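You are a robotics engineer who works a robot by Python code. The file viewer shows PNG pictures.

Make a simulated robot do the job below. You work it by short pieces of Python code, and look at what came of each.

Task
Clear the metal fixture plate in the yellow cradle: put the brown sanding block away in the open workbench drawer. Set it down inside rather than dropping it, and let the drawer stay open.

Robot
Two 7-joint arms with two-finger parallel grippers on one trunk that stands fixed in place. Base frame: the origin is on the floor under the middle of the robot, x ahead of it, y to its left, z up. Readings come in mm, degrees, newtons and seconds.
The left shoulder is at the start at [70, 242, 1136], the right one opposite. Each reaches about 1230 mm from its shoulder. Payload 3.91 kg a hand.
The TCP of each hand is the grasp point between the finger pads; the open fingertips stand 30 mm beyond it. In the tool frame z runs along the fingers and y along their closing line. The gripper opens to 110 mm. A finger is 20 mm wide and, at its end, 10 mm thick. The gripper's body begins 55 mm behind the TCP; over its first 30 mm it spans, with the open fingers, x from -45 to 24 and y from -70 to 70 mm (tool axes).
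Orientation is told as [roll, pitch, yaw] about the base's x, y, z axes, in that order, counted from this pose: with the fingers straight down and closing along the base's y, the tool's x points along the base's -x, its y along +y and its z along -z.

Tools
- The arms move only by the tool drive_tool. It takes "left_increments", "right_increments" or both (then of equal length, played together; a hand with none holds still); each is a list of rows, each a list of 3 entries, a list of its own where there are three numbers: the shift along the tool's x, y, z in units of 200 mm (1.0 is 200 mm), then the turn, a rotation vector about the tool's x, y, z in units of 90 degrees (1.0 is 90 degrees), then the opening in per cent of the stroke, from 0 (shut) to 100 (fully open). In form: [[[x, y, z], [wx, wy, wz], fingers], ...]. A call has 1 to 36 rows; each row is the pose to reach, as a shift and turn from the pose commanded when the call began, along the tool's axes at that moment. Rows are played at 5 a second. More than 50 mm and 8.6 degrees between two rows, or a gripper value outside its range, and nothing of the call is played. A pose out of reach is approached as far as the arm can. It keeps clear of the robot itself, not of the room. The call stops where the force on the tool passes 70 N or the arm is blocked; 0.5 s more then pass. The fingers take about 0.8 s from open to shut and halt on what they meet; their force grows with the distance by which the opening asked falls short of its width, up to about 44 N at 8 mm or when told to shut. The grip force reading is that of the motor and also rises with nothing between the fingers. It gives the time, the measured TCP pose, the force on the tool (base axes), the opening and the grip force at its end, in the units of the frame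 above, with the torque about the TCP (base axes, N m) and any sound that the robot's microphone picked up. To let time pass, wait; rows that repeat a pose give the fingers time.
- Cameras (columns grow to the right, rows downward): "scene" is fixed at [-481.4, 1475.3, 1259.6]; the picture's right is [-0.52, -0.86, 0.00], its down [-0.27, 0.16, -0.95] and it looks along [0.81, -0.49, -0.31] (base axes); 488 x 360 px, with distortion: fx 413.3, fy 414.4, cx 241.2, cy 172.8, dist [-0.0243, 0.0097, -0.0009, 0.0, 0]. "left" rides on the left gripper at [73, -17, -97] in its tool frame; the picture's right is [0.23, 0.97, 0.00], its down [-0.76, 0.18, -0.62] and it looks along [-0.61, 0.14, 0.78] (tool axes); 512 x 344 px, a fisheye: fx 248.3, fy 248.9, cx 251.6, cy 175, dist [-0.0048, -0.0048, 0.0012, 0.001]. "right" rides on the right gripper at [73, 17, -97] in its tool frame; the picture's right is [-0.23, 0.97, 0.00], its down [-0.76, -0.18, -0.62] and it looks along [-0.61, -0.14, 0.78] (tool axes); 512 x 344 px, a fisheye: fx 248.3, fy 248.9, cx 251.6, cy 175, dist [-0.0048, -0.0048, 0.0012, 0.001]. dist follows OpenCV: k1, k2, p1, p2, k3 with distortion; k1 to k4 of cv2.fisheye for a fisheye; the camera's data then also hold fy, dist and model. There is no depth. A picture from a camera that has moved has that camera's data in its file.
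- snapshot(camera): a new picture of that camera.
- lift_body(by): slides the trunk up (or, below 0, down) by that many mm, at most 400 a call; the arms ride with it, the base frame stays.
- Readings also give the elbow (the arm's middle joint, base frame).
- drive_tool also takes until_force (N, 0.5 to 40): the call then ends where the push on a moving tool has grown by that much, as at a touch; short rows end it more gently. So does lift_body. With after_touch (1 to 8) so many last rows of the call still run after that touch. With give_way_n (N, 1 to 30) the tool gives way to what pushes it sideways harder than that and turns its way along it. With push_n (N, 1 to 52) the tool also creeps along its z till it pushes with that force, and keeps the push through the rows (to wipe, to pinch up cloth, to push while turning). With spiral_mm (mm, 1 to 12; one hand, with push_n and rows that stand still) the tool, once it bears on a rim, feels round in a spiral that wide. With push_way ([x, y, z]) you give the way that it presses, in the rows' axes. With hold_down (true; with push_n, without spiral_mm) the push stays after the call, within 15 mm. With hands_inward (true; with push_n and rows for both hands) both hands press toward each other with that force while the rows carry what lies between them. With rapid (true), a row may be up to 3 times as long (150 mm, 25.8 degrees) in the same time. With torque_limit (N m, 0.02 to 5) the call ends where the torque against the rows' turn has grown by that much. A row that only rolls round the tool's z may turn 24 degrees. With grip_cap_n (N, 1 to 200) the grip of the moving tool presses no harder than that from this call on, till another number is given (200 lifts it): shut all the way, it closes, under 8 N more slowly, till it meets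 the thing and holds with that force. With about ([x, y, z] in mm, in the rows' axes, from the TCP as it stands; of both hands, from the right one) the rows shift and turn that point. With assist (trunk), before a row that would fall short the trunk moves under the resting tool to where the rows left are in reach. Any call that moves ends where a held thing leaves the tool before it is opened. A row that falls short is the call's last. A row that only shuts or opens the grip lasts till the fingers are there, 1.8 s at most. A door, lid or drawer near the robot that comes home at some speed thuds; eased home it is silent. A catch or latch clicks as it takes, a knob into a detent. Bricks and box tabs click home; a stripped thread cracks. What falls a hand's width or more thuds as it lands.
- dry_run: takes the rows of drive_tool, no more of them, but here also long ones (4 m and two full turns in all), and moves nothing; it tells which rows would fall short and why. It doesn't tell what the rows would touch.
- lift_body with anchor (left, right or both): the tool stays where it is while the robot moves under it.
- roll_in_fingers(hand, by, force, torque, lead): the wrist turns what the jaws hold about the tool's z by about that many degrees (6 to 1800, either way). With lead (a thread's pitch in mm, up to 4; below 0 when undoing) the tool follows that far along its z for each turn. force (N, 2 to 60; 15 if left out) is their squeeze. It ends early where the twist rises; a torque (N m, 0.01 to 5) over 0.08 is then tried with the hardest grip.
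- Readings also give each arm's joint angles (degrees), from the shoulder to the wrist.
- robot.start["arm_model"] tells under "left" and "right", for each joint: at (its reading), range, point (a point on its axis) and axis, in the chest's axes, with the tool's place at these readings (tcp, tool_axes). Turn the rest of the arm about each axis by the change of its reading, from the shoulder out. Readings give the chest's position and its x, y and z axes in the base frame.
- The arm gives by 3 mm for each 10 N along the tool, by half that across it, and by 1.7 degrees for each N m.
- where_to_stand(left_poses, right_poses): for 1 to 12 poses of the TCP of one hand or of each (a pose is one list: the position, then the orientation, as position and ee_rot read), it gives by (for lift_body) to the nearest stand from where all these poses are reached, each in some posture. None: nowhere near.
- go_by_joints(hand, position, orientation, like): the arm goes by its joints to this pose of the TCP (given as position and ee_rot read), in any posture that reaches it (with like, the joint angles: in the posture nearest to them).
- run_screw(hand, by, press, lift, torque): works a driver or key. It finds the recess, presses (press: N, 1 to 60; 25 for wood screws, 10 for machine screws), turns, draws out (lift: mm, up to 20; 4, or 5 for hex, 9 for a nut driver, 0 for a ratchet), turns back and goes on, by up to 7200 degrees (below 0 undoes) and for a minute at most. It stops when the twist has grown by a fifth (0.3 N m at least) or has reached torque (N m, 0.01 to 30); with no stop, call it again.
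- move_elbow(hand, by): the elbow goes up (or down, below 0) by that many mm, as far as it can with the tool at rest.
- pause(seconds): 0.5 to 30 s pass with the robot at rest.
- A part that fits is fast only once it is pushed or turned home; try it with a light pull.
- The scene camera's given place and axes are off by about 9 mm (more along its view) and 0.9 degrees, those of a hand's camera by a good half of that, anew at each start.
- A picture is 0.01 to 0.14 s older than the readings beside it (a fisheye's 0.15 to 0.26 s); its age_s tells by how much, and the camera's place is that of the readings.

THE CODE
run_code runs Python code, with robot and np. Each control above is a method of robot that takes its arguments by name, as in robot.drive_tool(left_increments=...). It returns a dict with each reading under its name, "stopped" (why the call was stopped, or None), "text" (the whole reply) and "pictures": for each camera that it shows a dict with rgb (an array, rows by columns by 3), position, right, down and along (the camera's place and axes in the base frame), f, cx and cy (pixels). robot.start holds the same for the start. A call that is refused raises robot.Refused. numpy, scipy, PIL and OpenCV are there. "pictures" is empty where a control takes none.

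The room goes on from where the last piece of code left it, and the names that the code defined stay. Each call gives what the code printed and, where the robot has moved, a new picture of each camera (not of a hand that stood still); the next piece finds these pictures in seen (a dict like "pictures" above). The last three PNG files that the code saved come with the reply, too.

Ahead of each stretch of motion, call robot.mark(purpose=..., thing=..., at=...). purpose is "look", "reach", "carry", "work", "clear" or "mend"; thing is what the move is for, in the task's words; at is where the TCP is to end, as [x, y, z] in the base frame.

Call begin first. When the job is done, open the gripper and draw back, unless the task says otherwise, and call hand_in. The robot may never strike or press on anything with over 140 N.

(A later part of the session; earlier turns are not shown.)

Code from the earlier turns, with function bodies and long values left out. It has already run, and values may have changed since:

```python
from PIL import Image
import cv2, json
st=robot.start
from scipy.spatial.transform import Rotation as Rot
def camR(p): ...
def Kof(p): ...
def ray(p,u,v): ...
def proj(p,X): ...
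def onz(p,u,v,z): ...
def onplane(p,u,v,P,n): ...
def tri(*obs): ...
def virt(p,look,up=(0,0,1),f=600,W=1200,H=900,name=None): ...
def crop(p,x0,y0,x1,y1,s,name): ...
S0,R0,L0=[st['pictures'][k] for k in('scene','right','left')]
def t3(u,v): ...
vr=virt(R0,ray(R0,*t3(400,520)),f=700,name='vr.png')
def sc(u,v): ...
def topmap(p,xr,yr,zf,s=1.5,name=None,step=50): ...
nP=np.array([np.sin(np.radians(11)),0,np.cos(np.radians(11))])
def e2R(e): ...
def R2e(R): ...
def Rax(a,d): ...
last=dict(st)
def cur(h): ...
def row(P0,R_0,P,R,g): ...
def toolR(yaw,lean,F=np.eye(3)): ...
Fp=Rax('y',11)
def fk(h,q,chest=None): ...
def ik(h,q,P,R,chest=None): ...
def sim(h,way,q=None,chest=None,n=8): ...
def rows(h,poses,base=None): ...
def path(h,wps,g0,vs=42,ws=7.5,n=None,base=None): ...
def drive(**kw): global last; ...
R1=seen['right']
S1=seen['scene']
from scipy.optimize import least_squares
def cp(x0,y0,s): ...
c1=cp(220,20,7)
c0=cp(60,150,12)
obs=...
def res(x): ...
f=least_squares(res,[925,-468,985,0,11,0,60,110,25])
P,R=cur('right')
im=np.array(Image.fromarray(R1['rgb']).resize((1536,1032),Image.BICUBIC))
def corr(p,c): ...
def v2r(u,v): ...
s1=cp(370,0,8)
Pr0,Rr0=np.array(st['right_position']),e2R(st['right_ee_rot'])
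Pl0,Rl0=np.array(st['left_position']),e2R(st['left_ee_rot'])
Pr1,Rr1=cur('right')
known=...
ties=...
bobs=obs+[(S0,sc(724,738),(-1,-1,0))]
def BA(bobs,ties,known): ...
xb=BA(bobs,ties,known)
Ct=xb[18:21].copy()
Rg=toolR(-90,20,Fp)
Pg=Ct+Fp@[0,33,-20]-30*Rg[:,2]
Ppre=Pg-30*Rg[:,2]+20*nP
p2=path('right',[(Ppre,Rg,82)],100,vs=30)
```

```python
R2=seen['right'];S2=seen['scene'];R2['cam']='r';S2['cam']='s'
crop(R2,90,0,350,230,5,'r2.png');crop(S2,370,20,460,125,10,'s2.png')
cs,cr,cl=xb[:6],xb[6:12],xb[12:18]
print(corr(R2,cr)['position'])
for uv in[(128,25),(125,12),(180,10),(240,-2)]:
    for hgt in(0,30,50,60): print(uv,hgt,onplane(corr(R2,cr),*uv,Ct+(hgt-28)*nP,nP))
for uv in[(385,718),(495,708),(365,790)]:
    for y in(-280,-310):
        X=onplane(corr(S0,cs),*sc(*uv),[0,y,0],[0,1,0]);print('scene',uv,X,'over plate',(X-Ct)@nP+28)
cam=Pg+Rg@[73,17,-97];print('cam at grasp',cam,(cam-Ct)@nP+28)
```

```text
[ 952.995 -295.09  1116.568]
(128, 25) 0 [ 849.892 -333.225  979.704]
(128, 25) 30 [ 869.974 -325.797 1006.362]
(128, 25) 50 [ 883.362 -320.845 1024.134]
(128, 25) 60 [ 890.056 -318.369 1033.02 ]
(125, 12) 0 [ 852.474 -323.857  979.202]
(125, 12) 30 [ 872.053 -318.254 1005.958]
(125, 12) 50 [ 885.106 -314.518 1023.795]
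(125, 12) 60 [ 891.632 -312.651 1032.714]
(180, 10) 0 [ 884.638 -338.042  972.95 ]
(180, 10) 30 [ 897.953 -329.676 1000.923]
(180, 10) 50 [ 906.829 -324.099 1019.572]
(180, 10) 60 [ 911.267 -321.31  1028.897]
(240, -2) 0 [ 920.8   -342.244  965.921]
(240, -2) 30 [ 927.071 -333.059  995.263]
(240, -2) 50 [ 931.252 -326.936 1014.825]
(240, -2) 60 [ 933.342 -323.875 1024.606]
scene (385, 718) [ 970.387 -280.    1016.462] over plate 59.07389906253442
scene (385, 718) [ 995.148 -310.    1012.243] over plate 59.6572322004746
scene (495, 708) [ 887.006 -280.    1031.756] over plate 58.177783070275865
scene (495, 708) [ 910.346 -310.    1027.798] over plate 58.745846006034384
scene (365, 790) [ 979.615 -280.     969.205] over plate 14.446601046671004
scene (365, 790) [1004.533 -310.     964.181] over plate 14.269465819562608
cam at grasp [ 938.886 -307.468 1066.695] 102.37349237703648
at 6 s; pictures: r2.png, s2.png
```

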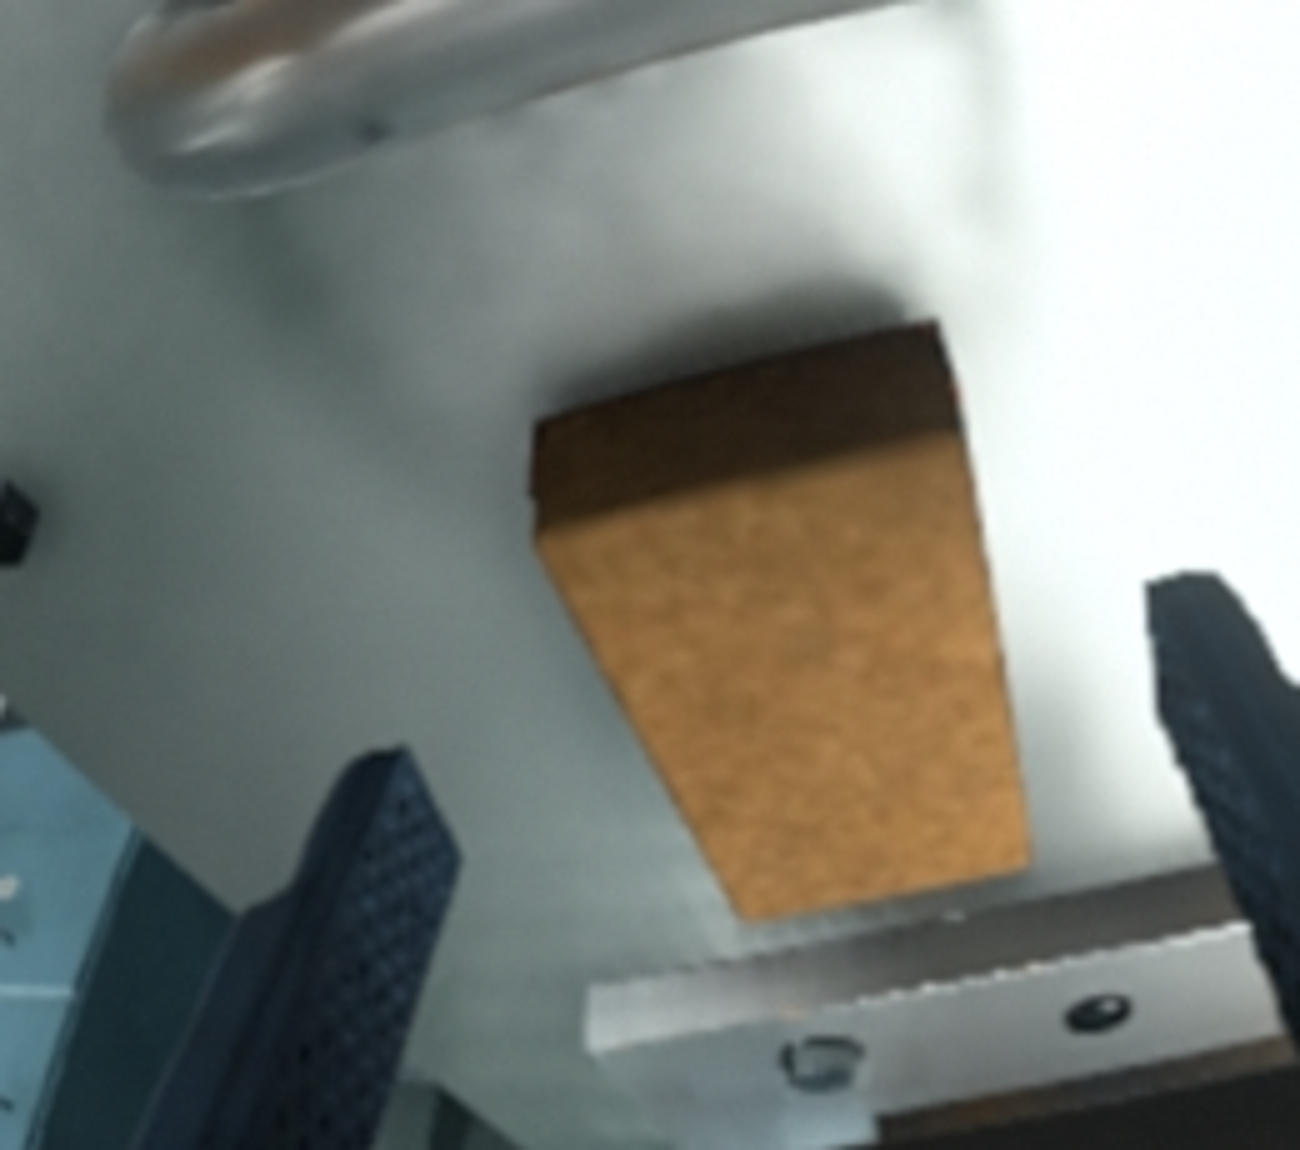

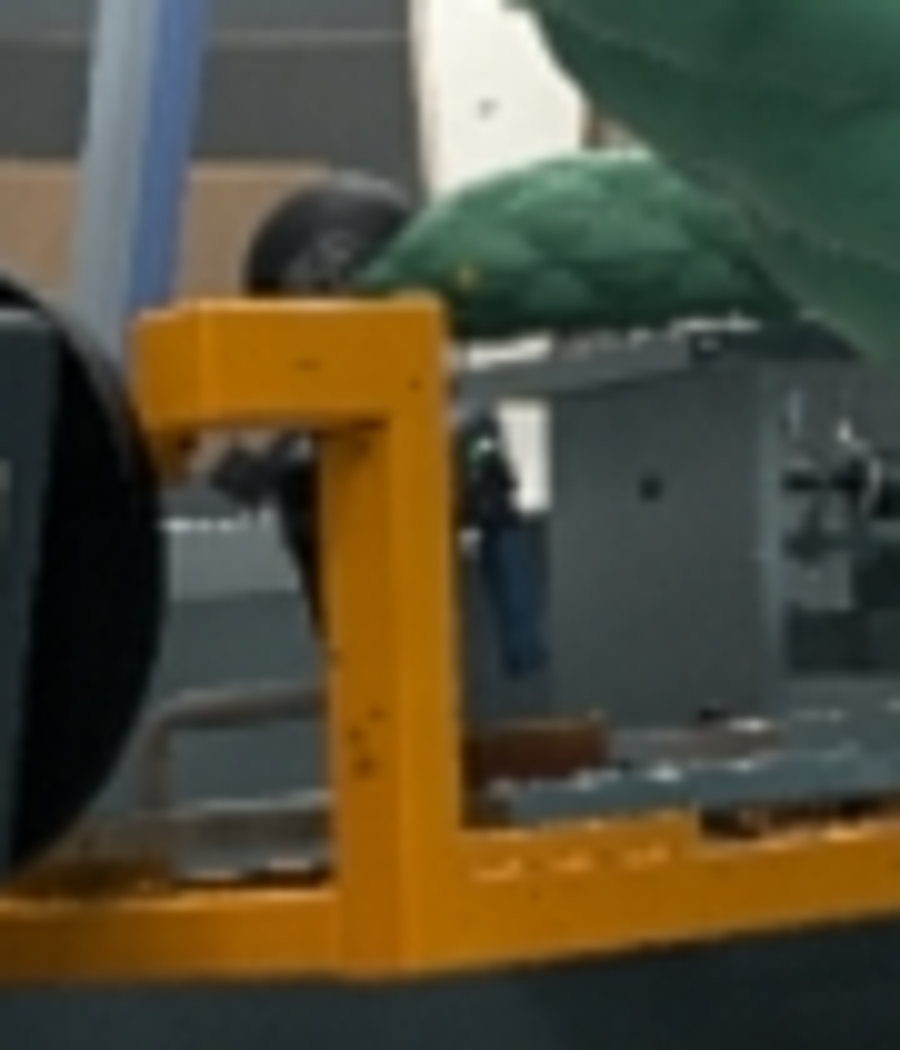

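```python
c2=cp(90,0,5);Pr2,Rr2=cur('right');hw=last['right_width']/2
bobs2=bobs+[(R2,c2(535,541),(-1,1,0)),(R2,c2(745,924),(-1,-1,0)),(R2,c2(1033,868),(1,-1,0)),(R2,c2(965,428),(1,1,0)),(R2,c2(534,425),(-1,1,-1)),(R2,c2(938,319),(1,1,-1))]
ties2=[list(t) for t in ties];ties2[13].append((R2,c2(1098,1013)));ties2[14].append((R2,(88,104.5)));ties2[15].append((R2,c2(588,1050)))
known2=known+[(S2,cp(370,20,10)(524,676),Pr2+Rr2@[0,-hw-5,30],.7),(R2,c2(433,801),Pr2+Rr2@[0,-hw,30],1.5),(R2,c2(1151,645),Pr2+Rr2@[0,hw,30],1.5)]
xb=BA(bobs2,ties2,known2);cs,cr,cl=xb[:6],xb[6:12],xb[12:18]
for p,uv,X,s in known2: print(p['cam'],(proj(corr(p,dict(s=cs,r=cr,l=cl)[p['cam']]),X)[0]-uv).round(1))
```

```text
cams [[-4.41 -3.55 -5.48 -0.19  0.26 -0.6 ]
 [ 2.46 -2.52 -4.74 -0.01 -0.07  1.02]
 [ 3.15  3.31  0.44  0.58 -0.3  -0.13]]
block [ 908.7 -454.4  993.6    0.    11.2   -0.1   60.3  109.9   27.5] sd [0.7 1.6 1.4 0.4 0.5 0.4 0.7 1.4 1. ] rms 0.594288115174969 2.9229601360744963
s [-0.2  0.1]
s [-0.3  0.2]
s [-0.3 -0.5]
s [-0.4 -0.4]
s [-0.3  0.2]
r [-0.1 -0.2]
r [-1.   1.4]
l [0.3 1.5]
l [ 0.2 -0.9]
s [ 0.1 -0.6]
r [ 1.5 -0.2]
r [-0.2 -0.4]
at 6 s; pictures: none, as the robot has not moved
```

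```python
Ct=xb[18:21].copy()
Pg=Ct+Fp@[0,33,-21]-30*Rg[:,2];print(Pg)
robot.mark(purpose='reach',thing='brown sanding block',at=list(map(float,Pg.round())))
p3=path('right',[(Pg,Rg,76)],82,vs=14)
r=drive(right=p3+[(Pg,Rg,0)])
```

```text
[ 910.101 -411.177 1000.67 ]
clock: 8.1
left_position: [574.1, 468.7, 1262.6]
left_ee_rot: [-0.2, 0.0, -0.1]
left_ft_force: [0.0, 0.0, 0.2]
left_moment: [-0.01, 0.0, -0.01]
left_width: 109.9
left_gripper_force: 0.1
left_joint angles: [-4.6, 119.2, 23.9, 114.0, 123.7, -92.9, 32.5]
left_elbow: [126.6, 708.8, 1408.3]
right_position: [911.1, -410.8, 1000.4]
right_ee_rot: [-11.8, -20.0, -86.1]
right_ft_force: [0.0, 0.7, 0.2]
right_moment: [0.02, -0.03, 0.02]
right_width: 61.1
right_gripper_force: 43.6
right_joint angles: [107.9, 39.8, -115.8, 74.5, -85.3, 99.7, -61.6]
right_elbow: [490.7, -562.4, 1254.2]
right joints allow a turn about the tool's z of: [230.0, -110.0]
trunk travel left (down, up): [-581.0, 359.0]
chest position: [8.6, 0.4, 1135.5]
chest axes: [[1.0, 0.0, -0.0084], [0.0, 1.0, -0.0012], [0.0084, 0.0012, 1.0]]
at 8 s; pictures: scene, right
```

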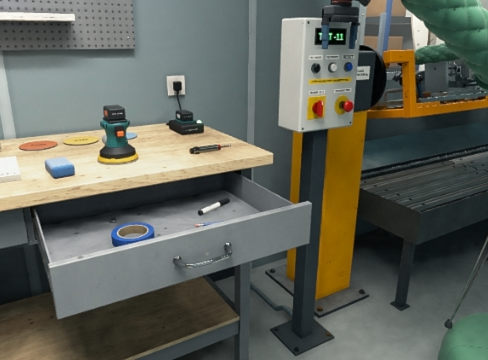

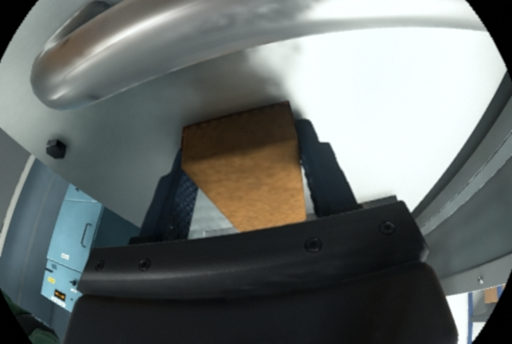

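```python
R3=seen['right'];R3['cam']='r'
Pr3,Rr3=cur('right')
Fb=Fp@Rax('z',90)            # block frame: x toward the right hand's end, z up
tb=Rr3.T@(Ct-Pr3);tb[1]=0;Rb=Rr3.T@Fb;print(tb,Rb)
az=-30;Fh=Rax('z',az)@Rax('y',-8);Ch=np.array([600,60,1195.])
Rr=Fh@Rb.T;Pr=Ch-Rr@tb
LEAN=18
Rl=toolR(0,LEAN,Fh);Pl=Ch+Fh@[-32,0,-21]-30*Rl[:,2]
print(Pr,R2e(Rr),Pl,R2e(Rl))
Plpre=Pl-70*Rl[:,2]-10*Fh[:,0]
wr=[(Pr3+[0,0,65],Rg,0),([790,-405,1130],toolR(-105,19,Rax('y',4)),0),([630,-260,1180],toolR(-150,15),0),(Pr,Rr,0)]
wl=[([530,400,1272],toolR(-3,8),95),([515,260,1278],toolR(-17,18),88),(Plpre,Rl,82)]
pr=path('right',wr,0,vs=38);pl=path('left',wl,100,n=len(pr)-6)
Lc=cur('left');pl=[(Lc[0],Lc[1],100)]*6+pl
for a,b in zip(pr,pl): print(a[0].round(),R2e(a[1]).round(),'cam',(a[0]+a[1]@[95,17,-97]).round(),'|',b[0].round(),R2e(b[1]).round())
print(robot.dry_run(right_increments=rows('right',pr),left_increments=rows('left',pl))['text'])
sim('right',wr);sim('left',wl)
crop(R3,150,70,370,250,5,'r3.png')
```

```text
[-38.438   0.     21.857] [[ 0.938 -0.003 -0.348]
 [-0.003 -1.    -0.001]
 [-0.348  0.002 -0.938]]
[ 636.494   38.758 1208.122] [ -0.106 -12.361 149.852] [ 563.699   80.959 1196.715] [  0. -26. -30.]
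[ 911. -411. 1013.] [-12. -20. -86.] cam [ 939. -288. 1066.] | [ 574.  469. 1263.] [-0.  0. -0.]
[ 911. -411. 1037.] [-12. -20. -86.] cam [ 939. -288. 1091.] | [ 574.  469. 1263.] [-0.  0. -0.]
[ 909. -411. 1074.] [-11. -20. -87.] cam [ 938. -289. 1128.] | [ 574.  469. 1263.] [-0.  0. -0.]
[ 881. -410. 1096.] [-10. -20. -90.] cam [ 914. -289. 1151.] | [ 574.  469. 1263.] [-0.  0. -0.]
[ 847. -408. 1110.] [ -8. -20. -94.] cam [ 886. -290. 1166.] | [ 574.  469. 1263.] [-0.  0. -0.]
[ 812. -407. 1122.] [ -6. -20. -99.] cam [ 858. -291. 1179.] | [ 574.  469. 1263.] [-0.  0. -0.]
[ 778. -403. 1134.] [  -3.  -20. -106.] cam [ 834. -292. 1192.] | [ 568.  462. 1264.] [-0. -1. -0.]
[ 745. -391. 1145.] [  -2.  -19. -114.] cam [ 812. -288. 1205.] | [ 557.  449. 1266.] [-0. -2. -1.]
[ 714. -373. 1153.] [  -1.  -18. -120.] cam [ 791. -278. 1215.] | [ 542.  429. 1269.] [-0. -5. -2.]
[ 686. -351. 1160.] [  -0.  -18. -127.] cam [ 771. -265. 1224.] | [ 531.  406. 1272.] [-0. -7. -3.]
[ 660. -325. 1167.] [   0.  -17. -133.] cam [ 755. -251. 1233.] | [ 526.  381. 1273.] [  0. -10.  -4.]
[ 641. -296. 1173.] [   0.  -16. -141.] cam [ 742. -235. 1241.] | [ 522.  355. 1275.] [  0. -12.  -7.]
[ 631. -268. 1179.] [   0.  -15. -148.] cam [ 739. -220. 1247.] | [ 519.  330. 1276.] [ -0. -14.  -9.]
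[ 630. -241. 1183.] [  -0.  -15. -155.] cam [ 743. -207. 1253.] | [ 517.  304. 1277.] [ -0. -15. -12.]
[ 630. -211. 1188.] [  -0.  -14. -162.] cam [ 746. -192. 1259.] | [ 515.  279. 1278.] [  0. -17. -15.]
[ 630. -179. 1192.] [  -0.  -14. -170.] cam [ 747. -175. 1264.] | [ 515.  253. 1278.] [ -0. -18. -18.]
[ 631. -144. 1196.] [  -0.  -14. -177.] cam [ 746. -155. 1268.] | [ 515.  227. 1277.] [ -0. -20. -20.]
[ 631. -108. 1200.] [ -0. -13. 176.] cam [ 744. -133. 1273.] | [ 517.  202. 1275.] [ -0. -21. -22.]
[ 632.  -71. 1203.] [  0. -13. 169.] cam [ 741. -110. 1276.] | [ 518.  176. 1272.] [ -0. -22. -24.]
[ 633.  -35. 1205.] [  0. -13. 162.] cam [ 737.  -85. 1279.] | [ 521.  151. 1268.] [ -0. -24. -26.]
[ 635.    2. 1207.] [  0. -13. 156.] cam [ 732.  -60. 1281.] | [ 524.  126. 1263.] [ -0. -25. -28.]
[ 636.   27. 1208.] [ -0. -12. 152.] cam [ 728.  -42. 1282.] | [ 527.  110. 1260.] [ -0. -26. -29.]
[ 636.   39. 1208.] [ -0. -12. 150.] cam [ 726.  -33. 1283.] | [ 529.  101. 1258.] [  0. -26. -30.]
every row is in reach
right [ 911. -411. 1065.] [ 112.   38. -117.   72.  -82.  102.  -64.] elbow [ 491. -551. 1285.] wrist [ 945. -346. 1241.] err 0.0
right [ 790. -405. 1130.] [ 124.   47. -121.   92.  -77.  103.  -39.] elbow [ 402. -622. 1338.] wrist [ 819. -345. 1308.] err 0.0
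right [ 630. -260. 1180.] [ 136.   47. -122.  112.  -55.   97.   24.] elbow [ 356. -621. 1401.] wrist [ 673. -236. 1364.] err 0.0
right [ 636.   39. 1208.] [ 138.   20. -122.  103.  -34.   73.   90.] elbow [ 428. -403. 1511.] wrist [ 672.   18. 1394.] err 0.0
left [ 530.  400. 1272.] [ -1. 119.  27. 123. 123. -87.  38.] elbow [ 109.  706. 1411.] wrist [ 504.  401. 1460.] err 0.0
left [ 515.  260. 1278.] [ -7. 126.  38. 130. 124. -71.  38.] elbow [ 138.  661. 1471.] wrist [ 459.  277. 1459.] err 0.0
left [ 529.  101. 1258.] [-18. 139.  51. 132. 121. -54.  43.] elbow [ 226.  575. 1533.] wrist [ 456.  143. 1429.] err 0.0
at 8 s; pictures: scene, r3.png
```

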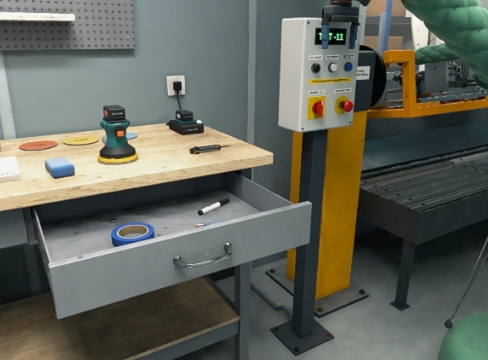

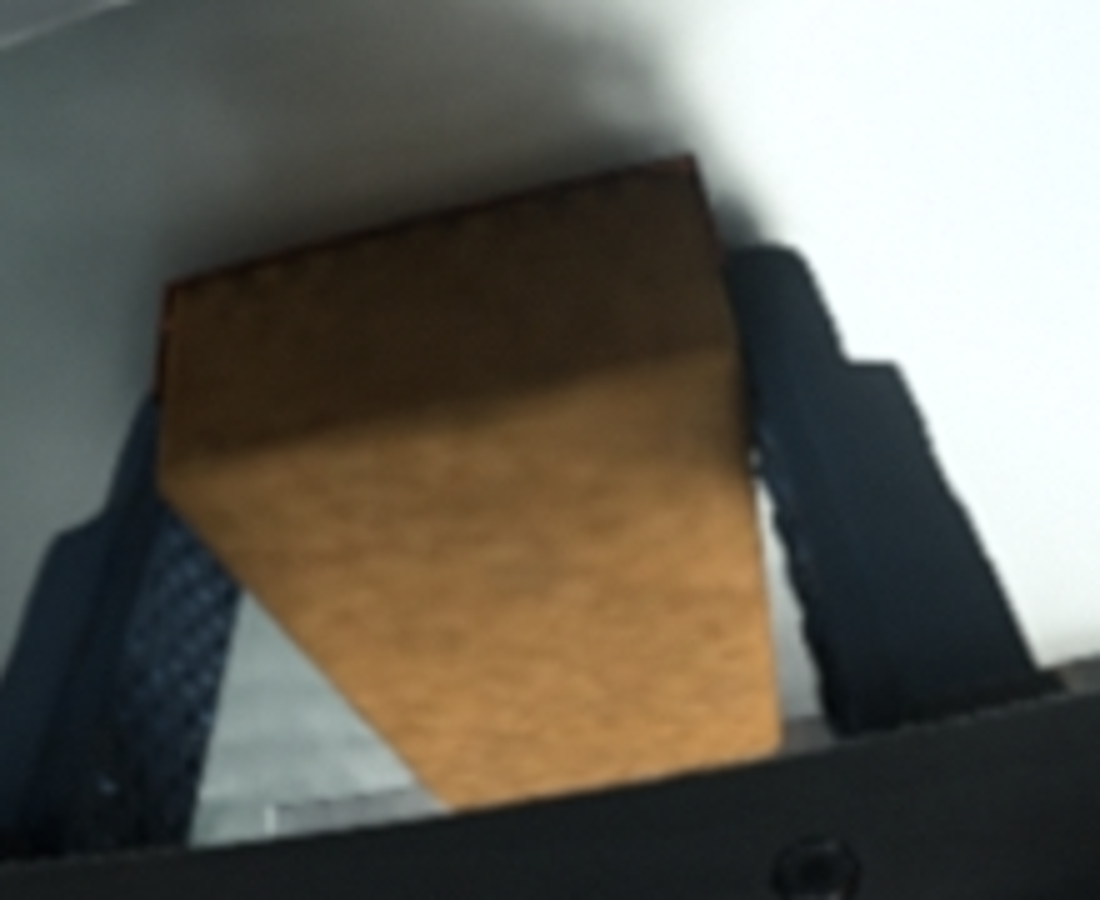

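```python
wr=[(Pr3+[-5,0,60],Rg,0),([785,-418,1130],toolR(-105,19,Rax('y',4)),0),([615,-272,1185],toolR(-150,15),0),(Pr,Rr,0)]
pr=path('right',wr,0,vs=38);pl=[(Lc[0],Lc[1],100)]*7+path('left',wl,100,n=len(pr)-7)
d=robot.dry_run(right_increments=rows('right',pr),left_increments=rows('left',pl))['text'];print(d)
if d.startswith('every'):
    robot.mark(purpose='carry',thing='brown sanding block',at=list(map(float,Pr.round())))
    r=drive(right=pr,left=pl)
```

```text
every row is in reach
clock: 13.2
left_position: [530.0, 100.6, 1257.9]
left_ee_rot: [0.4, -25.9, -29.8]
left_ft_force: [0.1, -0.1, -0.4]
left_moment: [-0.02, 0.02, 0.02]
left_width: 89.8
left_gripper_force: 0.0
left_joint angles: [-19.4, 138.1, 53.6, 132.2, 119.5, -56.3, 45.0]
left_elbow: [228.8, 579.8, 1529.9]
right_position: [637.8, 36.3, 1207.3]
right_ee_rot: [-0.2, -12.2, 149.9]
right_ft_force: [-0.1, 0.1, -0.6]
right_moment: [-0.04, -0.01, -0.04]
right_width: 61.1
right_gripper_force: 43.7
right_joint angles: [134.1, 23.8, -114.8, 104.5, -39.7, 76.4, 95.1]
right_elbow: [445.7, -431.7, 1480.4]
left joints allow a turn about the tool's z of: [220.0, -130.0]
right joints allow a turn about the tool's z of: [100.0, -290.0]
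trunk travel left (down, up): [-581.0, 359.0]
chest position: [9.7, 1.8, 1136.4]
chest axes: [[1.0, 0.0, -0.0079], [-0.0001, 1.0, -0.0014], [0.0079, 0.0014, 1.0]]
at 13 s; pictures: scene, right, left
```

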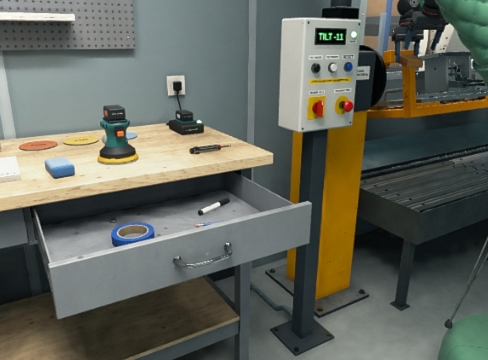

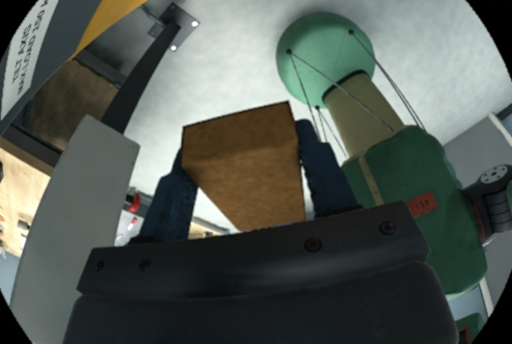

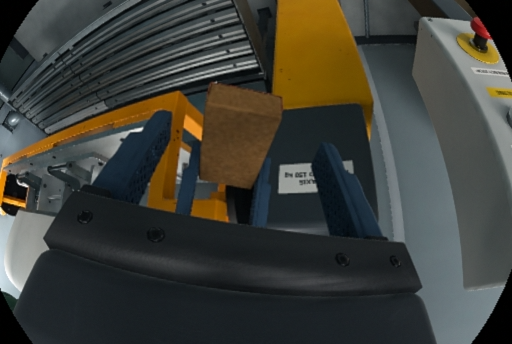

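```python
L4,R4,S4=seen['left'],seen['right'],seen['scene']
Pr4,Rr4=cur('right');Pl4,Rl4=cur('left')
C4=Pr4+Rr4@tb;F4=Rr4@Rb
def overlay(p,C,F,name,box=(130,50,390,260),s=5,extra=()):
    x0,y0,x1,y1=box
    im=np.array(Image.fromarray(p['rgb'][y0:y1,x0:x1]).resize(((x1-x0)*s,(y1-y0)*s),Image.BICUBIC))
    im=(255*(im/255.)**.7).astype(np.uint8)
    pts=[C+F@[a*55,b*30,-c*28] for a in(-1,1) for b in(-1,1) for c in(0,1)]
    for i,X in enumerate(pts+list(extra)):
        q=proj(p,X)[0];cv2.circle(im,(int((q[0]-x0+.5)*s),int((q[1]-y0+.5)*s)),4,(0,255,0) if i>7 else (255,0,0) if i%2==0 else (0,255,255),-1)
    Image.fromarray(im).save(name)
overlay(corr(L4,cl),C4,F4,'o1.png',extra=[Pl4+Rl4@[x,y,30] for x in(-7,7) for y in(-45,45)])
overlay(corr(R4,cr),C4,F4,'o2.png')
print(C4,Ch)
```

```text
[ 601.339   57.524 1194.06 ] [ 600.   60. 1195.]
at 13 s; pictures: o1.png, o2.png
```

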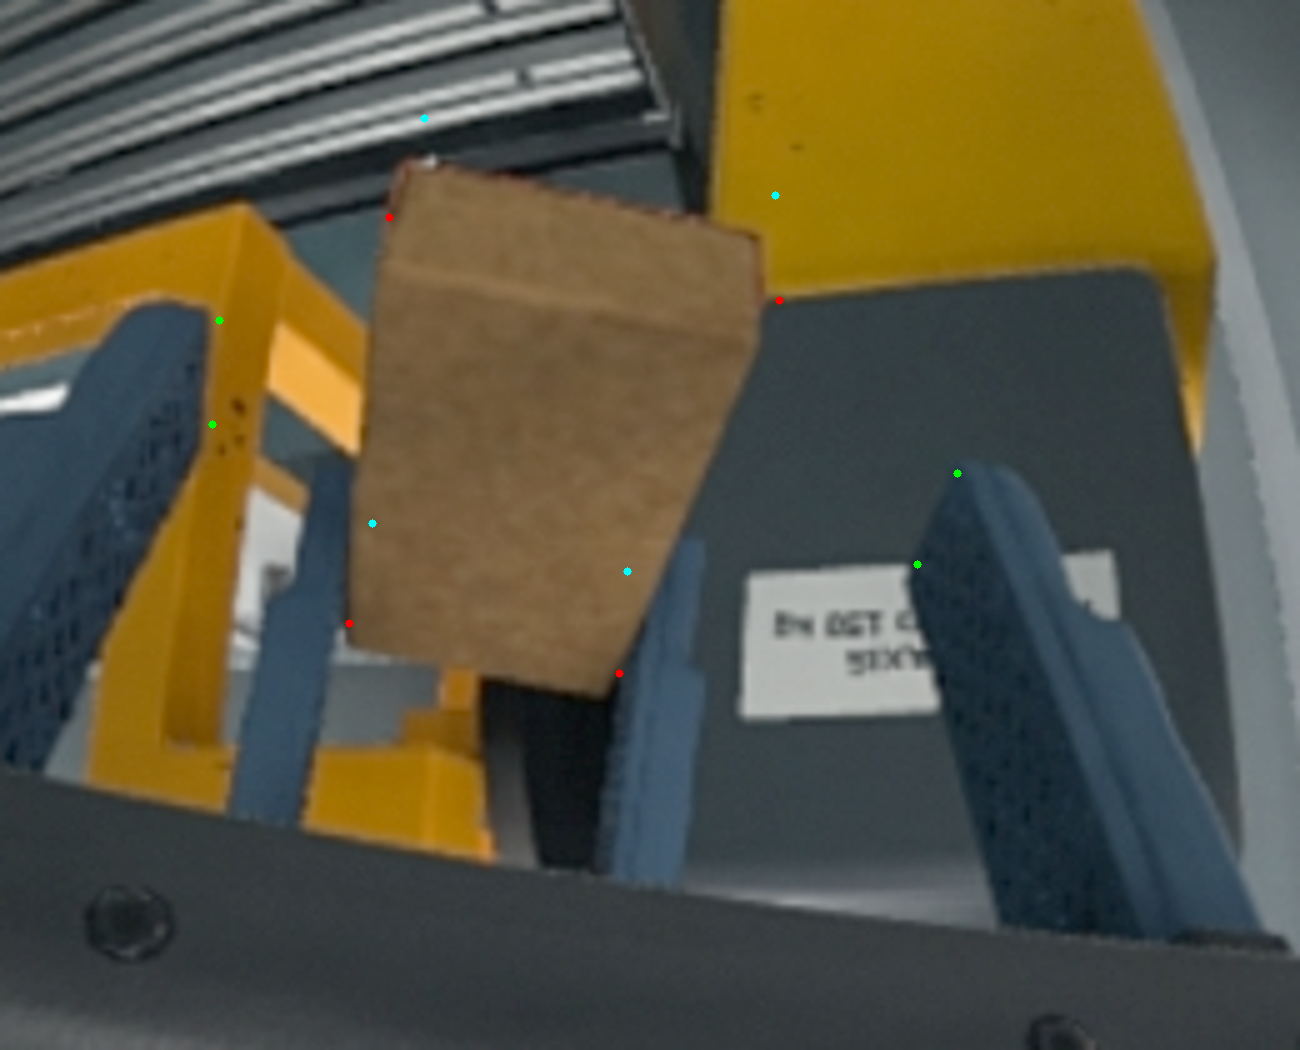

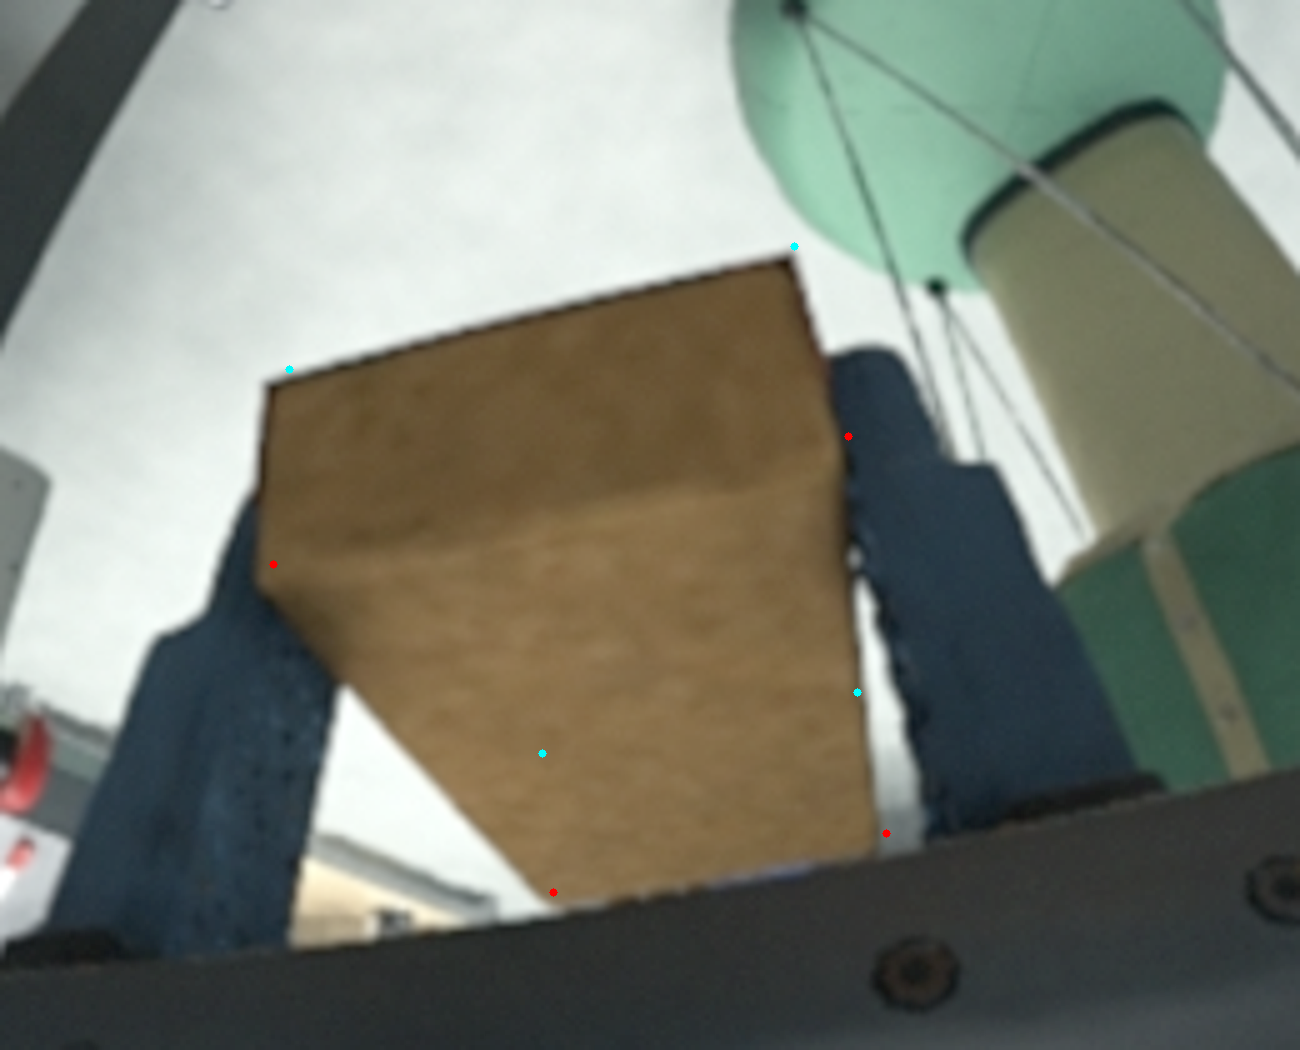

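```python
co=cp(130,50,5)
lo=[(co(378,262),(-1,-1,0)),(co(760,345),(-1,1,0)),(co(345,645),(1,-1,0)),(co(610,698),(1,1,0)),(co(402,157),(-1,-1.025,-1)),(co(764,236),(-1,1.025,-1))]
ft=[(co(207,360),Pl4+Rl4@[0,-44.9,30]),(co(934,519),Pl4+Rl4@[0,44.9,30])]
def res(x):
    p=corr(L4,cl+x[6:12]);C=C4+F4@x[:3];F=F4@Rot.from_rotvec(x[3:6],degrees=True).as_matrix()
    o=[x[:3]/[5,2,4],x[3:6]/[.7,1,.7],x[6:12]/[2,2,2,.3,.3,.3],[(x[12]-55)/1.5,(x[13]-28)/1.5]]
    for uv,s in lo:o.append((proj(p,C+F@(np.array(s)*[x[12],30,x[13]]))[0]-uv)/.8)
    for uv,X in ft:o.append((proj(p,X)[0]-uv)/.8)
    return np.concatenate(o)
f=least_squares(res,np.r_[np.zeros(12),55,28]);print(f.x.round(2),f.fun.round(1))
C5=C4+F4@f.x[:3];F5=F4@Rot.from_rotvec(f.x[3:6],degrees=True).as_matrix();cl2=cl+f.x[6:12]
```

```text
[ 7.16  0.16  2.87  0.06  0.26  0.31  0.63  0.57  1.4   0.01  0.03 -0.26
 54.46 27.78] [ 1.4  0.1  0.7  0.1  0.3  0.4  0.3  0.3  0.7  0.   0.1 -0.9 -0.4 -0.1
 -0.8  0.1  0.3 -0.4 -0.6  0.3 -0.1 -0.5  1.1  0.4  0.  -0.1  0.2  1.2
 -0.1 -1. ]
at 13 s; pictures: none, as the robot has not moved
```

```python
Rl=toolR(0,LEAN,F5);Pl=C5+F5@[-32,0,-20.5]-30*Rl[:,2];print(Pl,R2e(Rl))
p5=path('left',[(Pl,Rl,76)],82,vs=18)
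d=robot.dry_run(left_increments=rows('left',p5))['text'];print(d)
if d.startswith('every'):
    robot.mark(purpose='reach',thing='brown sanding block',at=list(map(float,Pl.round())))
    r=drive(left=p5+[(Pl,Rl,0)])
```

```text
[ 570.718   75.094 1200.203] [  0.121 -25.898 -29.713]
every row is in reach
clock: 16.2
left_position: [569.5, 73.4, 1199.1]
left_ee_rot: [0.1, -25.8, -29.6]
left_ft_force: [3.0, 4.2, 0.2]
left_moment: [0.23, 0.18, -0.04]
left_width: 61.0
left_gripper_force: 44.2
left_joint angles: [-30.5, 140.3, 56.9, 131.3, 109.0, -54.8, 51.8]
left_elbow: [307.0, 563.6, 1501.6]
right_position: [637.3, 37.6, 1207.6]
right_ee_rot: [0.0, -12.3, 150.3]
right_ft_force: [-2.5, -3.1, -0.9]
right_moment: [-0.28, -0.22, 0.32]
right_width: 61.1
right_gripper_force: 43.9
right_joint angles: [134.1, 23.8, -114.7, 104.6, -39.7, 76.7, 94.7]
right_elbow: [445.7, -431.7, 1480.4]
left joints allow a turn about the tool's z of: [230.0, -120.0]
trunk travel left (down, up): [-581.0, 359.0]
chest position: [10.1, 1.5, 1135.9]
chest axes: [[1.0, 0.0, -0.0082], [0.0, 1.0, -0.0011], [0.0082, 0.0011, 1.0]]
at 16 s; pictures: scene, left
```

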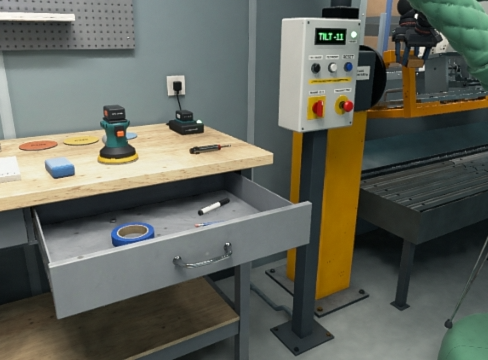

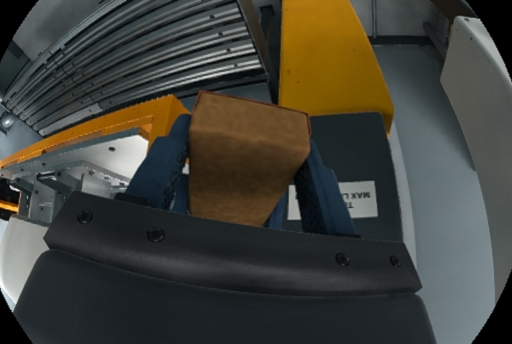

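```python
P,R=cur('right');Pe=np.array([668,-45,1262.])
p6=[(P,R,82)]+path('right',[(P+22*F5[:,0]-30*R[:,2],R,92),(Pe,R,100)],82,vs=30)
d=robot.dry_run(right_increments=rows('right',p6))['text'];print(d)
if d.startswith('every'):
    robot.mark(purpose='clear',thing='brown sanding block',at=list(map(float,Pe)))
    r=drive(right=p6)
    L6=robot.snapshot(camera='left')['pictures']['left']
    Pl6,Rl6=cur('left');tbl=Rl.T@(C5-Pl);Rbl=Rl.T@F5
    overlay(corr(L6,cl2),Pl6+Rl6@tbl,Rl6@Rbl,'o1.png',extra=[Pl6+Rl6@[x,y,30] for x in(-7,7) for y in(-30.5,30.5)])
```

```text
every row is in reach
clock: 19.6
left_position: [569.7, 72.4, 1200.3]
left_ee_rot: [0.0, -25.8, -29.7]
left_ft_force: [-0.4, 1.1, 0.0]
left_moment: [-0.01, 0.03, 0.02]
left_width: 61.0
left_gripper_force: 43.8
left_joint angles: [-30.5, 140.3, 57.1, 131.3, 109.3, -54.8, 51.6]
left_elbow: [310.5, 563.6, 1501.4]
right_position: [667.1, -44.9, 1262.5]
right_ee_rot: [-0.1, -12.5, 149.7]
right_ft_force: [-0.4, -0.2, -0.3]
right_moment: [-0.01, 0.0, -0.04]
right_width: 107.5
right_gripper_force: 0.1
right_joint angles: [136.3, 30.1, -115.3, 100.9, -39.3, 84.7, 89.3]
right_elbow: [416.5, -484.8, 1476.4]
right joints allow a turn about the tool's z of: [100.0, -280.0]
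trunk travel left (down, up): [-581.0, 359.0]
chest position: [8.8, 0.5, 1136.5]
chest axes: [[1.0, -0.0001, -0.0081], [0.0001, 1.0, -0.0006], [0.0081, 0.0006, 1.0]]
at 20 s; pictures: scene, right, o1.png
```

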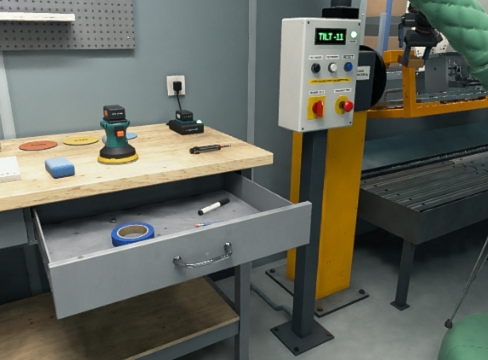

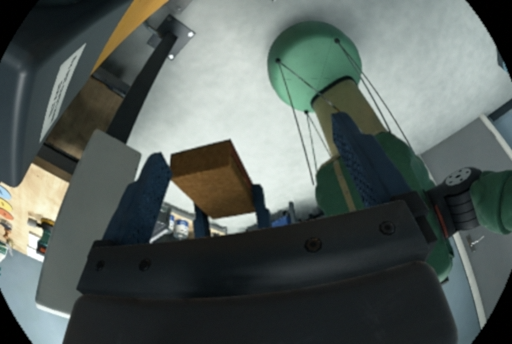

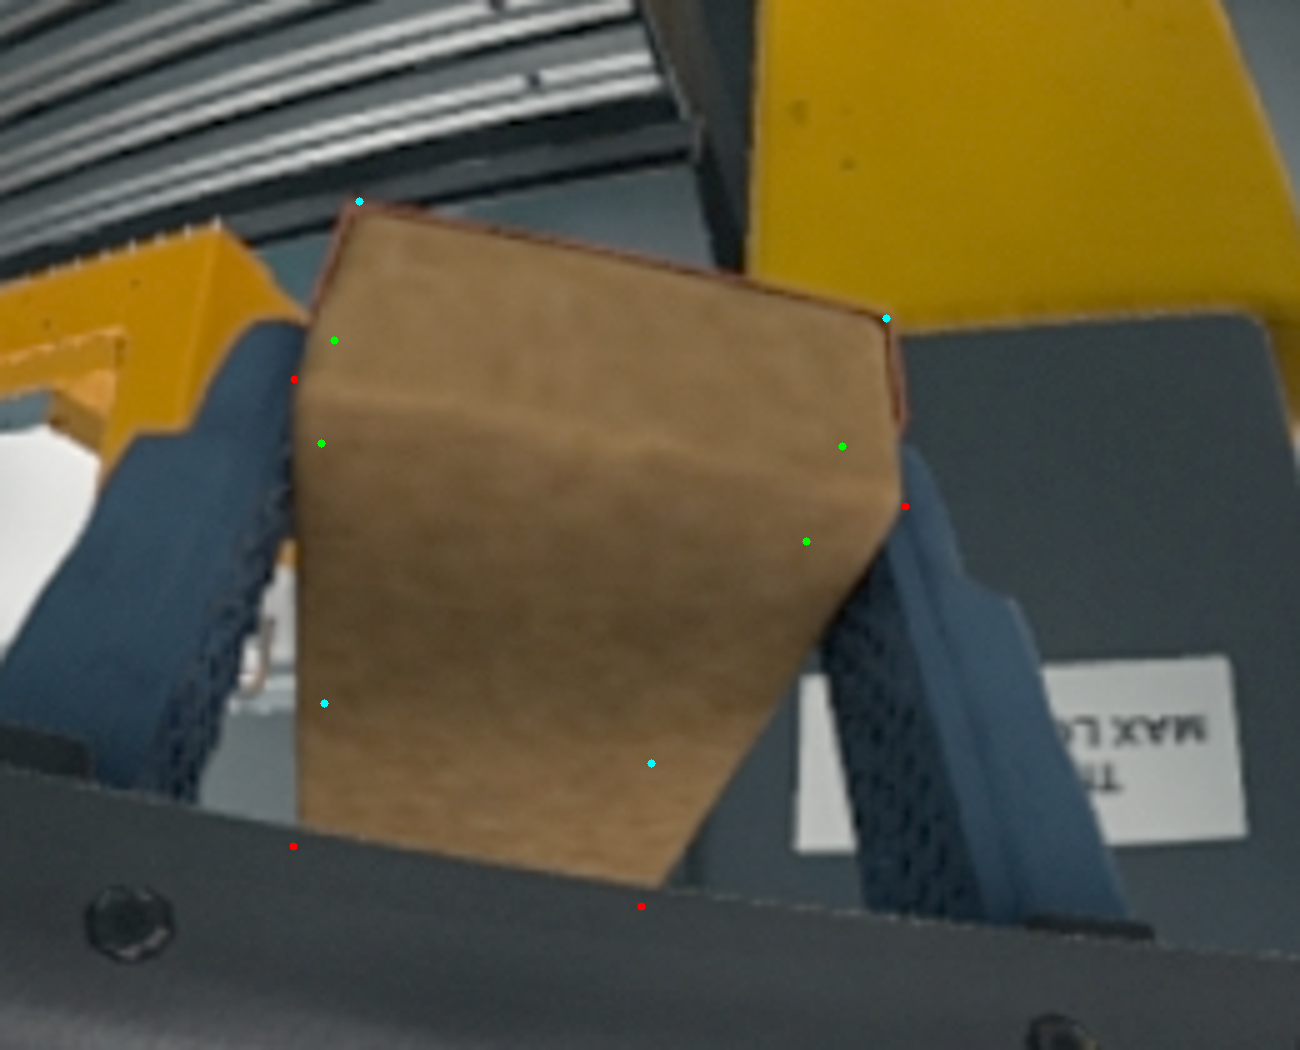

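```python
L0c=corr(L0,cl2);S0c=corr(S0,cs)
print('floor spots',tri((L0c,*proj(L0,[542,1110,750])[0]),(S0c,*proj(S0,[541,1112,750])[0])),tri((L0c,*proj(L0,[555,877,750])[0]),(S0c,*proj(S0,[550,884,750])[0])))
def fl(x,y,h): return onz(L0c,*proj(L0,[x,y,750])[0],748+h)[:2]
segs=[(fl(520,1243,26),fl(520,1243.1,26),56),(fl(509,1043,4),fl(472,868,4),4),(fl(575,997,9),fl(618,870,9),9),(fl(364,1120,9),fl(383,980,9),9),(fl(362,1227,5),fl(368,1290,5),7),(np.array([300,800.]),np.array([300,1440.]),0),(np.array([599,800.]),np.array([599,1440.]),0),(np.array([300,820.]),np.array([700,820.]),0)]
print(segs[:5])
def dseg(Q,a,b): t=np.clip((Q-a)@(b-a)/((b-a)@(b-a)),0,1);return np.linalg.norm(Q-a-t[:,None]*(b-a),axis=1)
foot=np.array([(x,y) for x in np.linspace(-55,55,12) for y in np.linspace(-31,31,5)]+[(x,y) for x in(-55,-40,-24) for y in(-54,-42,42,54)])
def clr(x,y,yaw,segs):
    Q=foot@Rax('z',yaw)[:2,:2].T+[x,y];return min(dseg(Q,a,b).min()-r for a,b,r in segs)
for yaw in range(0,121,15):
    print(yaw,max((round(clr(x,y,yaw,segs),1),x,y) for x in range(400,560,5) for y in range(880,1200,5)))
```

```text
floor spots (array([ 539.554, 1109.707,  745.096]), [1.7, 1.7]) (array([553.171, 877.871, 744.94 ]), [1.3, 1.3])
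[(array([ 515.698, 1202.108]), array([ 515.698, 1202.202]), 56), (array([ 505.788, 1034.937]), array([469.519, 863.187]), 4), (array([570.589, 985.174]), array([613.215, 861.367]), 9), (array([ 363.326, 1105.775]), array([382.056, 969.495]), 9), (array([ 360.407, 1214.45 ]), array([ 366.323, 1275.676]), 7)]
0 (np.float64(20.4), 485, 1090)
15 (np.float64(20.5), 460, 1080)
30 (np.float64(18.0), 470, 1075)
45 (np.float64(13.8), 405, 915)
60 (np.float64(14.1), 410, 910)
75 (np.float64(14.2), 405, 1180)
90 (np.float64(11.8), 400, 890)
105 (np.float64(15.6), 440, 1100)
120 (np.float64(25.9), 440, 1105)
at 20 s; pictures: none, as the robot has not moved
```

```python
for yaw in (120,125,130,135,145):
    print(yaw,max((round(clr(x,y,yaw,segs),1),x,y) for x in range(400,500,3) for y in range(1050,1200,3)))
YAW=122;Fd=Rax('z',YAW);Cd=np.array([441,1103,747+28.])
Rd=Fd@Rbl.T;Pd=Cd-Rd@tbl;print(Pd,R2e(Rd))
wl2=[([485,260,1275],toolR(5,22),0),([450,480,1250],toolR(45,19),0),([445,800,1090],toolR(92,18),0),(Pd+[0,-15,150],toolR(YAW-2,18),0),(Pd+[0,0,75],Rd,0)]
p7=path('left',wl2,0,vs=42)
print(len(p7))
for P,R,g in p7:
    Q=np.array([P+R@(tbl+Rbl@[a*55,b*30,-c*28]) for a in(-1,1) for b in(-1,1) for c in(0,1)]+[P+R@[-45,y,-55] for y in(-70,70)])
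    print(P.round(),R2e(R).round(),'foremost',Q[Q[:,0].argmax()].round())
print(robot.dry_run(left_increments=rows('left',p7[1:]+[(Pd-[0,0,12],Rd,0)]))['text'])
sim('left',wl2+[(Pd,Rd,0)])
```

```text
120 (np.float64(26.3), 445, 1098)
125 (np.float64(26.5), 448, 1101)
130 (np.float64(25.6), 451, 1104)
135 (np.float64(23.3), 454, 1101)
145 (np.float64(18.4), 454, 1098)
[ 462.87  1068.001  783.032] [  0. -18. 122.]
31
[ 563.   82. 1207.] [ -0. -26. -28.] foremost [ 666.   62. 1184.]
[ 551.  103. 1221.] [ -0. -25. -24.] foremost [ 655.   90. 1197.]
[ 534.  135. 1239.] [ -0. -24. -18.] foremost [ 638.  133. 1214.]
[ 517.  169. 1255.] [ -0. -24. -12.] foremost [ 621.  178. 1229.]
[ 502.  205. 1268.] [ -0. -23.  -5.] foremost [ 603.  226. 1240.]
[ 489.  243. 1274.] [ -0. -22.   2.] foremost [ 589.  216. 1246.]
[ 480.  282. 1275.] [  0. -22.   9.] foremost [ 582.  268. 1245.]
[ 471.  322. 1272.] [  0. -21.  16.] foremost [ 574.  321. 1241.]
[ 463.  361. 1268.] [ -0. -20.  24.] foremost [ 565.  373. 1236.]
[ 457.  402. 1263.] [ -0. -20.  31.] foremost [ 556.  426. 1230.]
[ 452.  442. 1257.] [ -0. -19.  38.] foremost [ 547.  478. 1223.]
[ 450.  482. 1250.] [  0. -19.  45.] foremost [ 539.  530. 1215.]
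[ 449.  522. 1240.] [  0. -19.  52.] foremost [ 532.  580. 1205.]
[ 448.  560. 1226.] [  0. -18.  58.] foremost [ 524.  627. 1190.]
[ 447.  598. 1208.] [  0. -18.  64.] foremost [ 521.  590. 1275.]
[ 446.  634. 1189.] [  0. -18.  69.] foremost [ 521.  633. 1255.]
[ 446.  669. 1169.] [  0. -18.  74.] foremost [ 520.  675. 1235.]
[ 445.  704. 1147.] [  0. -18.  79.] foremost [ 519.  716. 1214.]
[ 445.  739. 1126.] [  0. -18.  84.] foremost [ 518.  757. 1192.]
[ 445.  774. 1105.] [  0. -18.  89.] foremost [ 516.  798. 1171.]
[ 445.  810. 1085.] [ -0. -18.  93.] foremost [ 513.  840. 1151.]
[ 446.  847. 1067.] [ -0. -18.  98.] foremost [ 512.  882. 1133.]
[ 449.  884. 1050.] [ -0. -18. 102.] foremost [ 512.  924. 1116.]
[ 452.  922. 1033.] [ -0. -18. 106.] foremost [ 512.  966. 1099.]
[ 455.  959. 1015.] [ -0. -18. 110.] foremost [ 512. 1007. 1082.]
[458. 994. 995.] [ -0. -18. 114.] foremost [ 512. 1046. 1061.]
[ 461. 1026.  970.] [ -0. -18. 117.] foremost [ 512. 1081. 1037.]
[ 463. 1051.  938.] [ -0. -18. 120.] foremost [ 511. 1108. 1004.]
[ 463. 1063.  899.] [  0. -18. 121.] foremost [ 509. 1121.  965.]
[ 463. 1067.  872.] [  0. -18. 122.] foremost [ 509. 1126.  938.]
[ 463. 1068.  858.] [  0. -18. 122.] foremost [ 509. 1127.  924.]
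every row is in reach
left [ 485.  260. 1275.] [-12. 122.  49. 135. 115. -80.  69.] elbow [ 157.  683. 1438.] wrist [ 414.  254. 1451.] err 0.0
left [ 450.  480. 1250.] [   6.   98.   32.  133.  103. -111.   88.] elbow [  92.  773. 1234.] wrist [ 406.  436. 1430.] err 0.0
left [ 445.  800. 1090.] [ -60.   75.   82.  112.   72. -114.   93.] elbow [ -16.  773. 1083.] wrist [ 447.  741. 1271.] err 0.13
left [ 463. 1053.  933.] [-53.  82.  57.  75.  66. -95.  97.] elbow [  44.  780. 1094.] wrist [ 492. 1002. 1114.] err 0.0
left [ 463. 1068.  858.] [-52.  83.  46.  71.  70. -86.  99.] elbow [  57.  780. 1096.] wrist [ 494. 1018. 1039.] err 0.0
left [ 463. 1068.  783.] [-52.  86.  35.  68.  76. -76. 102.] elbow [  76.  781. 1105.] wrist [ 494. 1018.  964.] err 0.0
at 20 s; pictures: scene
```

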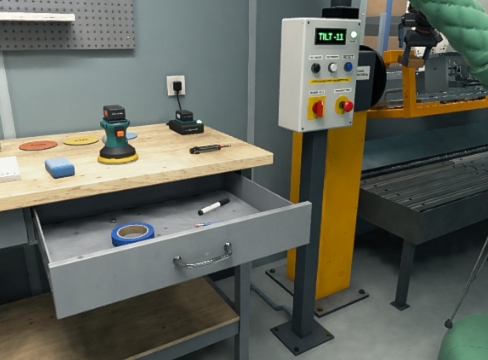

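```python
Cd=np.array([446,1099,746+28.]);Pd=Cd-Rd@tbl
wl2=[([482,260,1275],toolR(5,24),0),([450,480,1245],toolR(45,25),0),([445,810,1070],toolR(88,26),0),(Pd+[0,-20,150],toolR(YAW-3,19),0),(Pd+[0,0,75],Rd,0)]
p7=path('left',wl2,0,vs=42)
d=robot.dry_run(left_increments=rows('left',p7+[(Pd-[0,0,12],Rd,0)]))['text'];print(len(p7),d)
if d.startswith('every'):
    robot.mark(purpose='carry',thing='brown sanding block',at=list(map(float,Pd.round())))
    r=drive(left=p7)
```

```text
31 every row is in reach
clock: 28.7
left_position: [471.8, 1065.7, 857.3]
left_ee_rot: [0.4, -18.0, 121.6]
left_ft_force: [-0.8, -0.3, 0.0]
left_moment: [0.0, -0.02, 0.0]
left_width: 61.0
left_gripper_force: 43.6
left_joint angles: [38.9, 96.2, -56.7, 72.3, 81.9, -77.8, 102.4]
left_elbow: [69.2, 781.8, 1170.0]
right_position: [667.0, -43.0, 1263.3]
right_ee_rot: [-0.1, -12.5, 149.7]
right_ft_force: [-0.3, -0.6, -0.2]
right_moment: [-0.01, 0.04, 0.04]
right_width: 107.5
right_gripper_force: 0.1
right_joint angles: [136.1, 30.5, -115.3, 101.0, -39.5, 84.7, 89.0]
right_elbow: [416.7, -486.9, 1475.5]
left joints allow a turn about the tool's z of: [270.0, -70.0]
trunk travel left (down, up): [-581.0, 359.0]
chest position: [6.3, 4.8, 1136.2]
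chest axes: [[1.0, -0.0001, -0.0067], [0.0, 1.0, -0.0046], [0.0067, 0.0046, 1.0]]
at 29 s; pictures: scene, left
```

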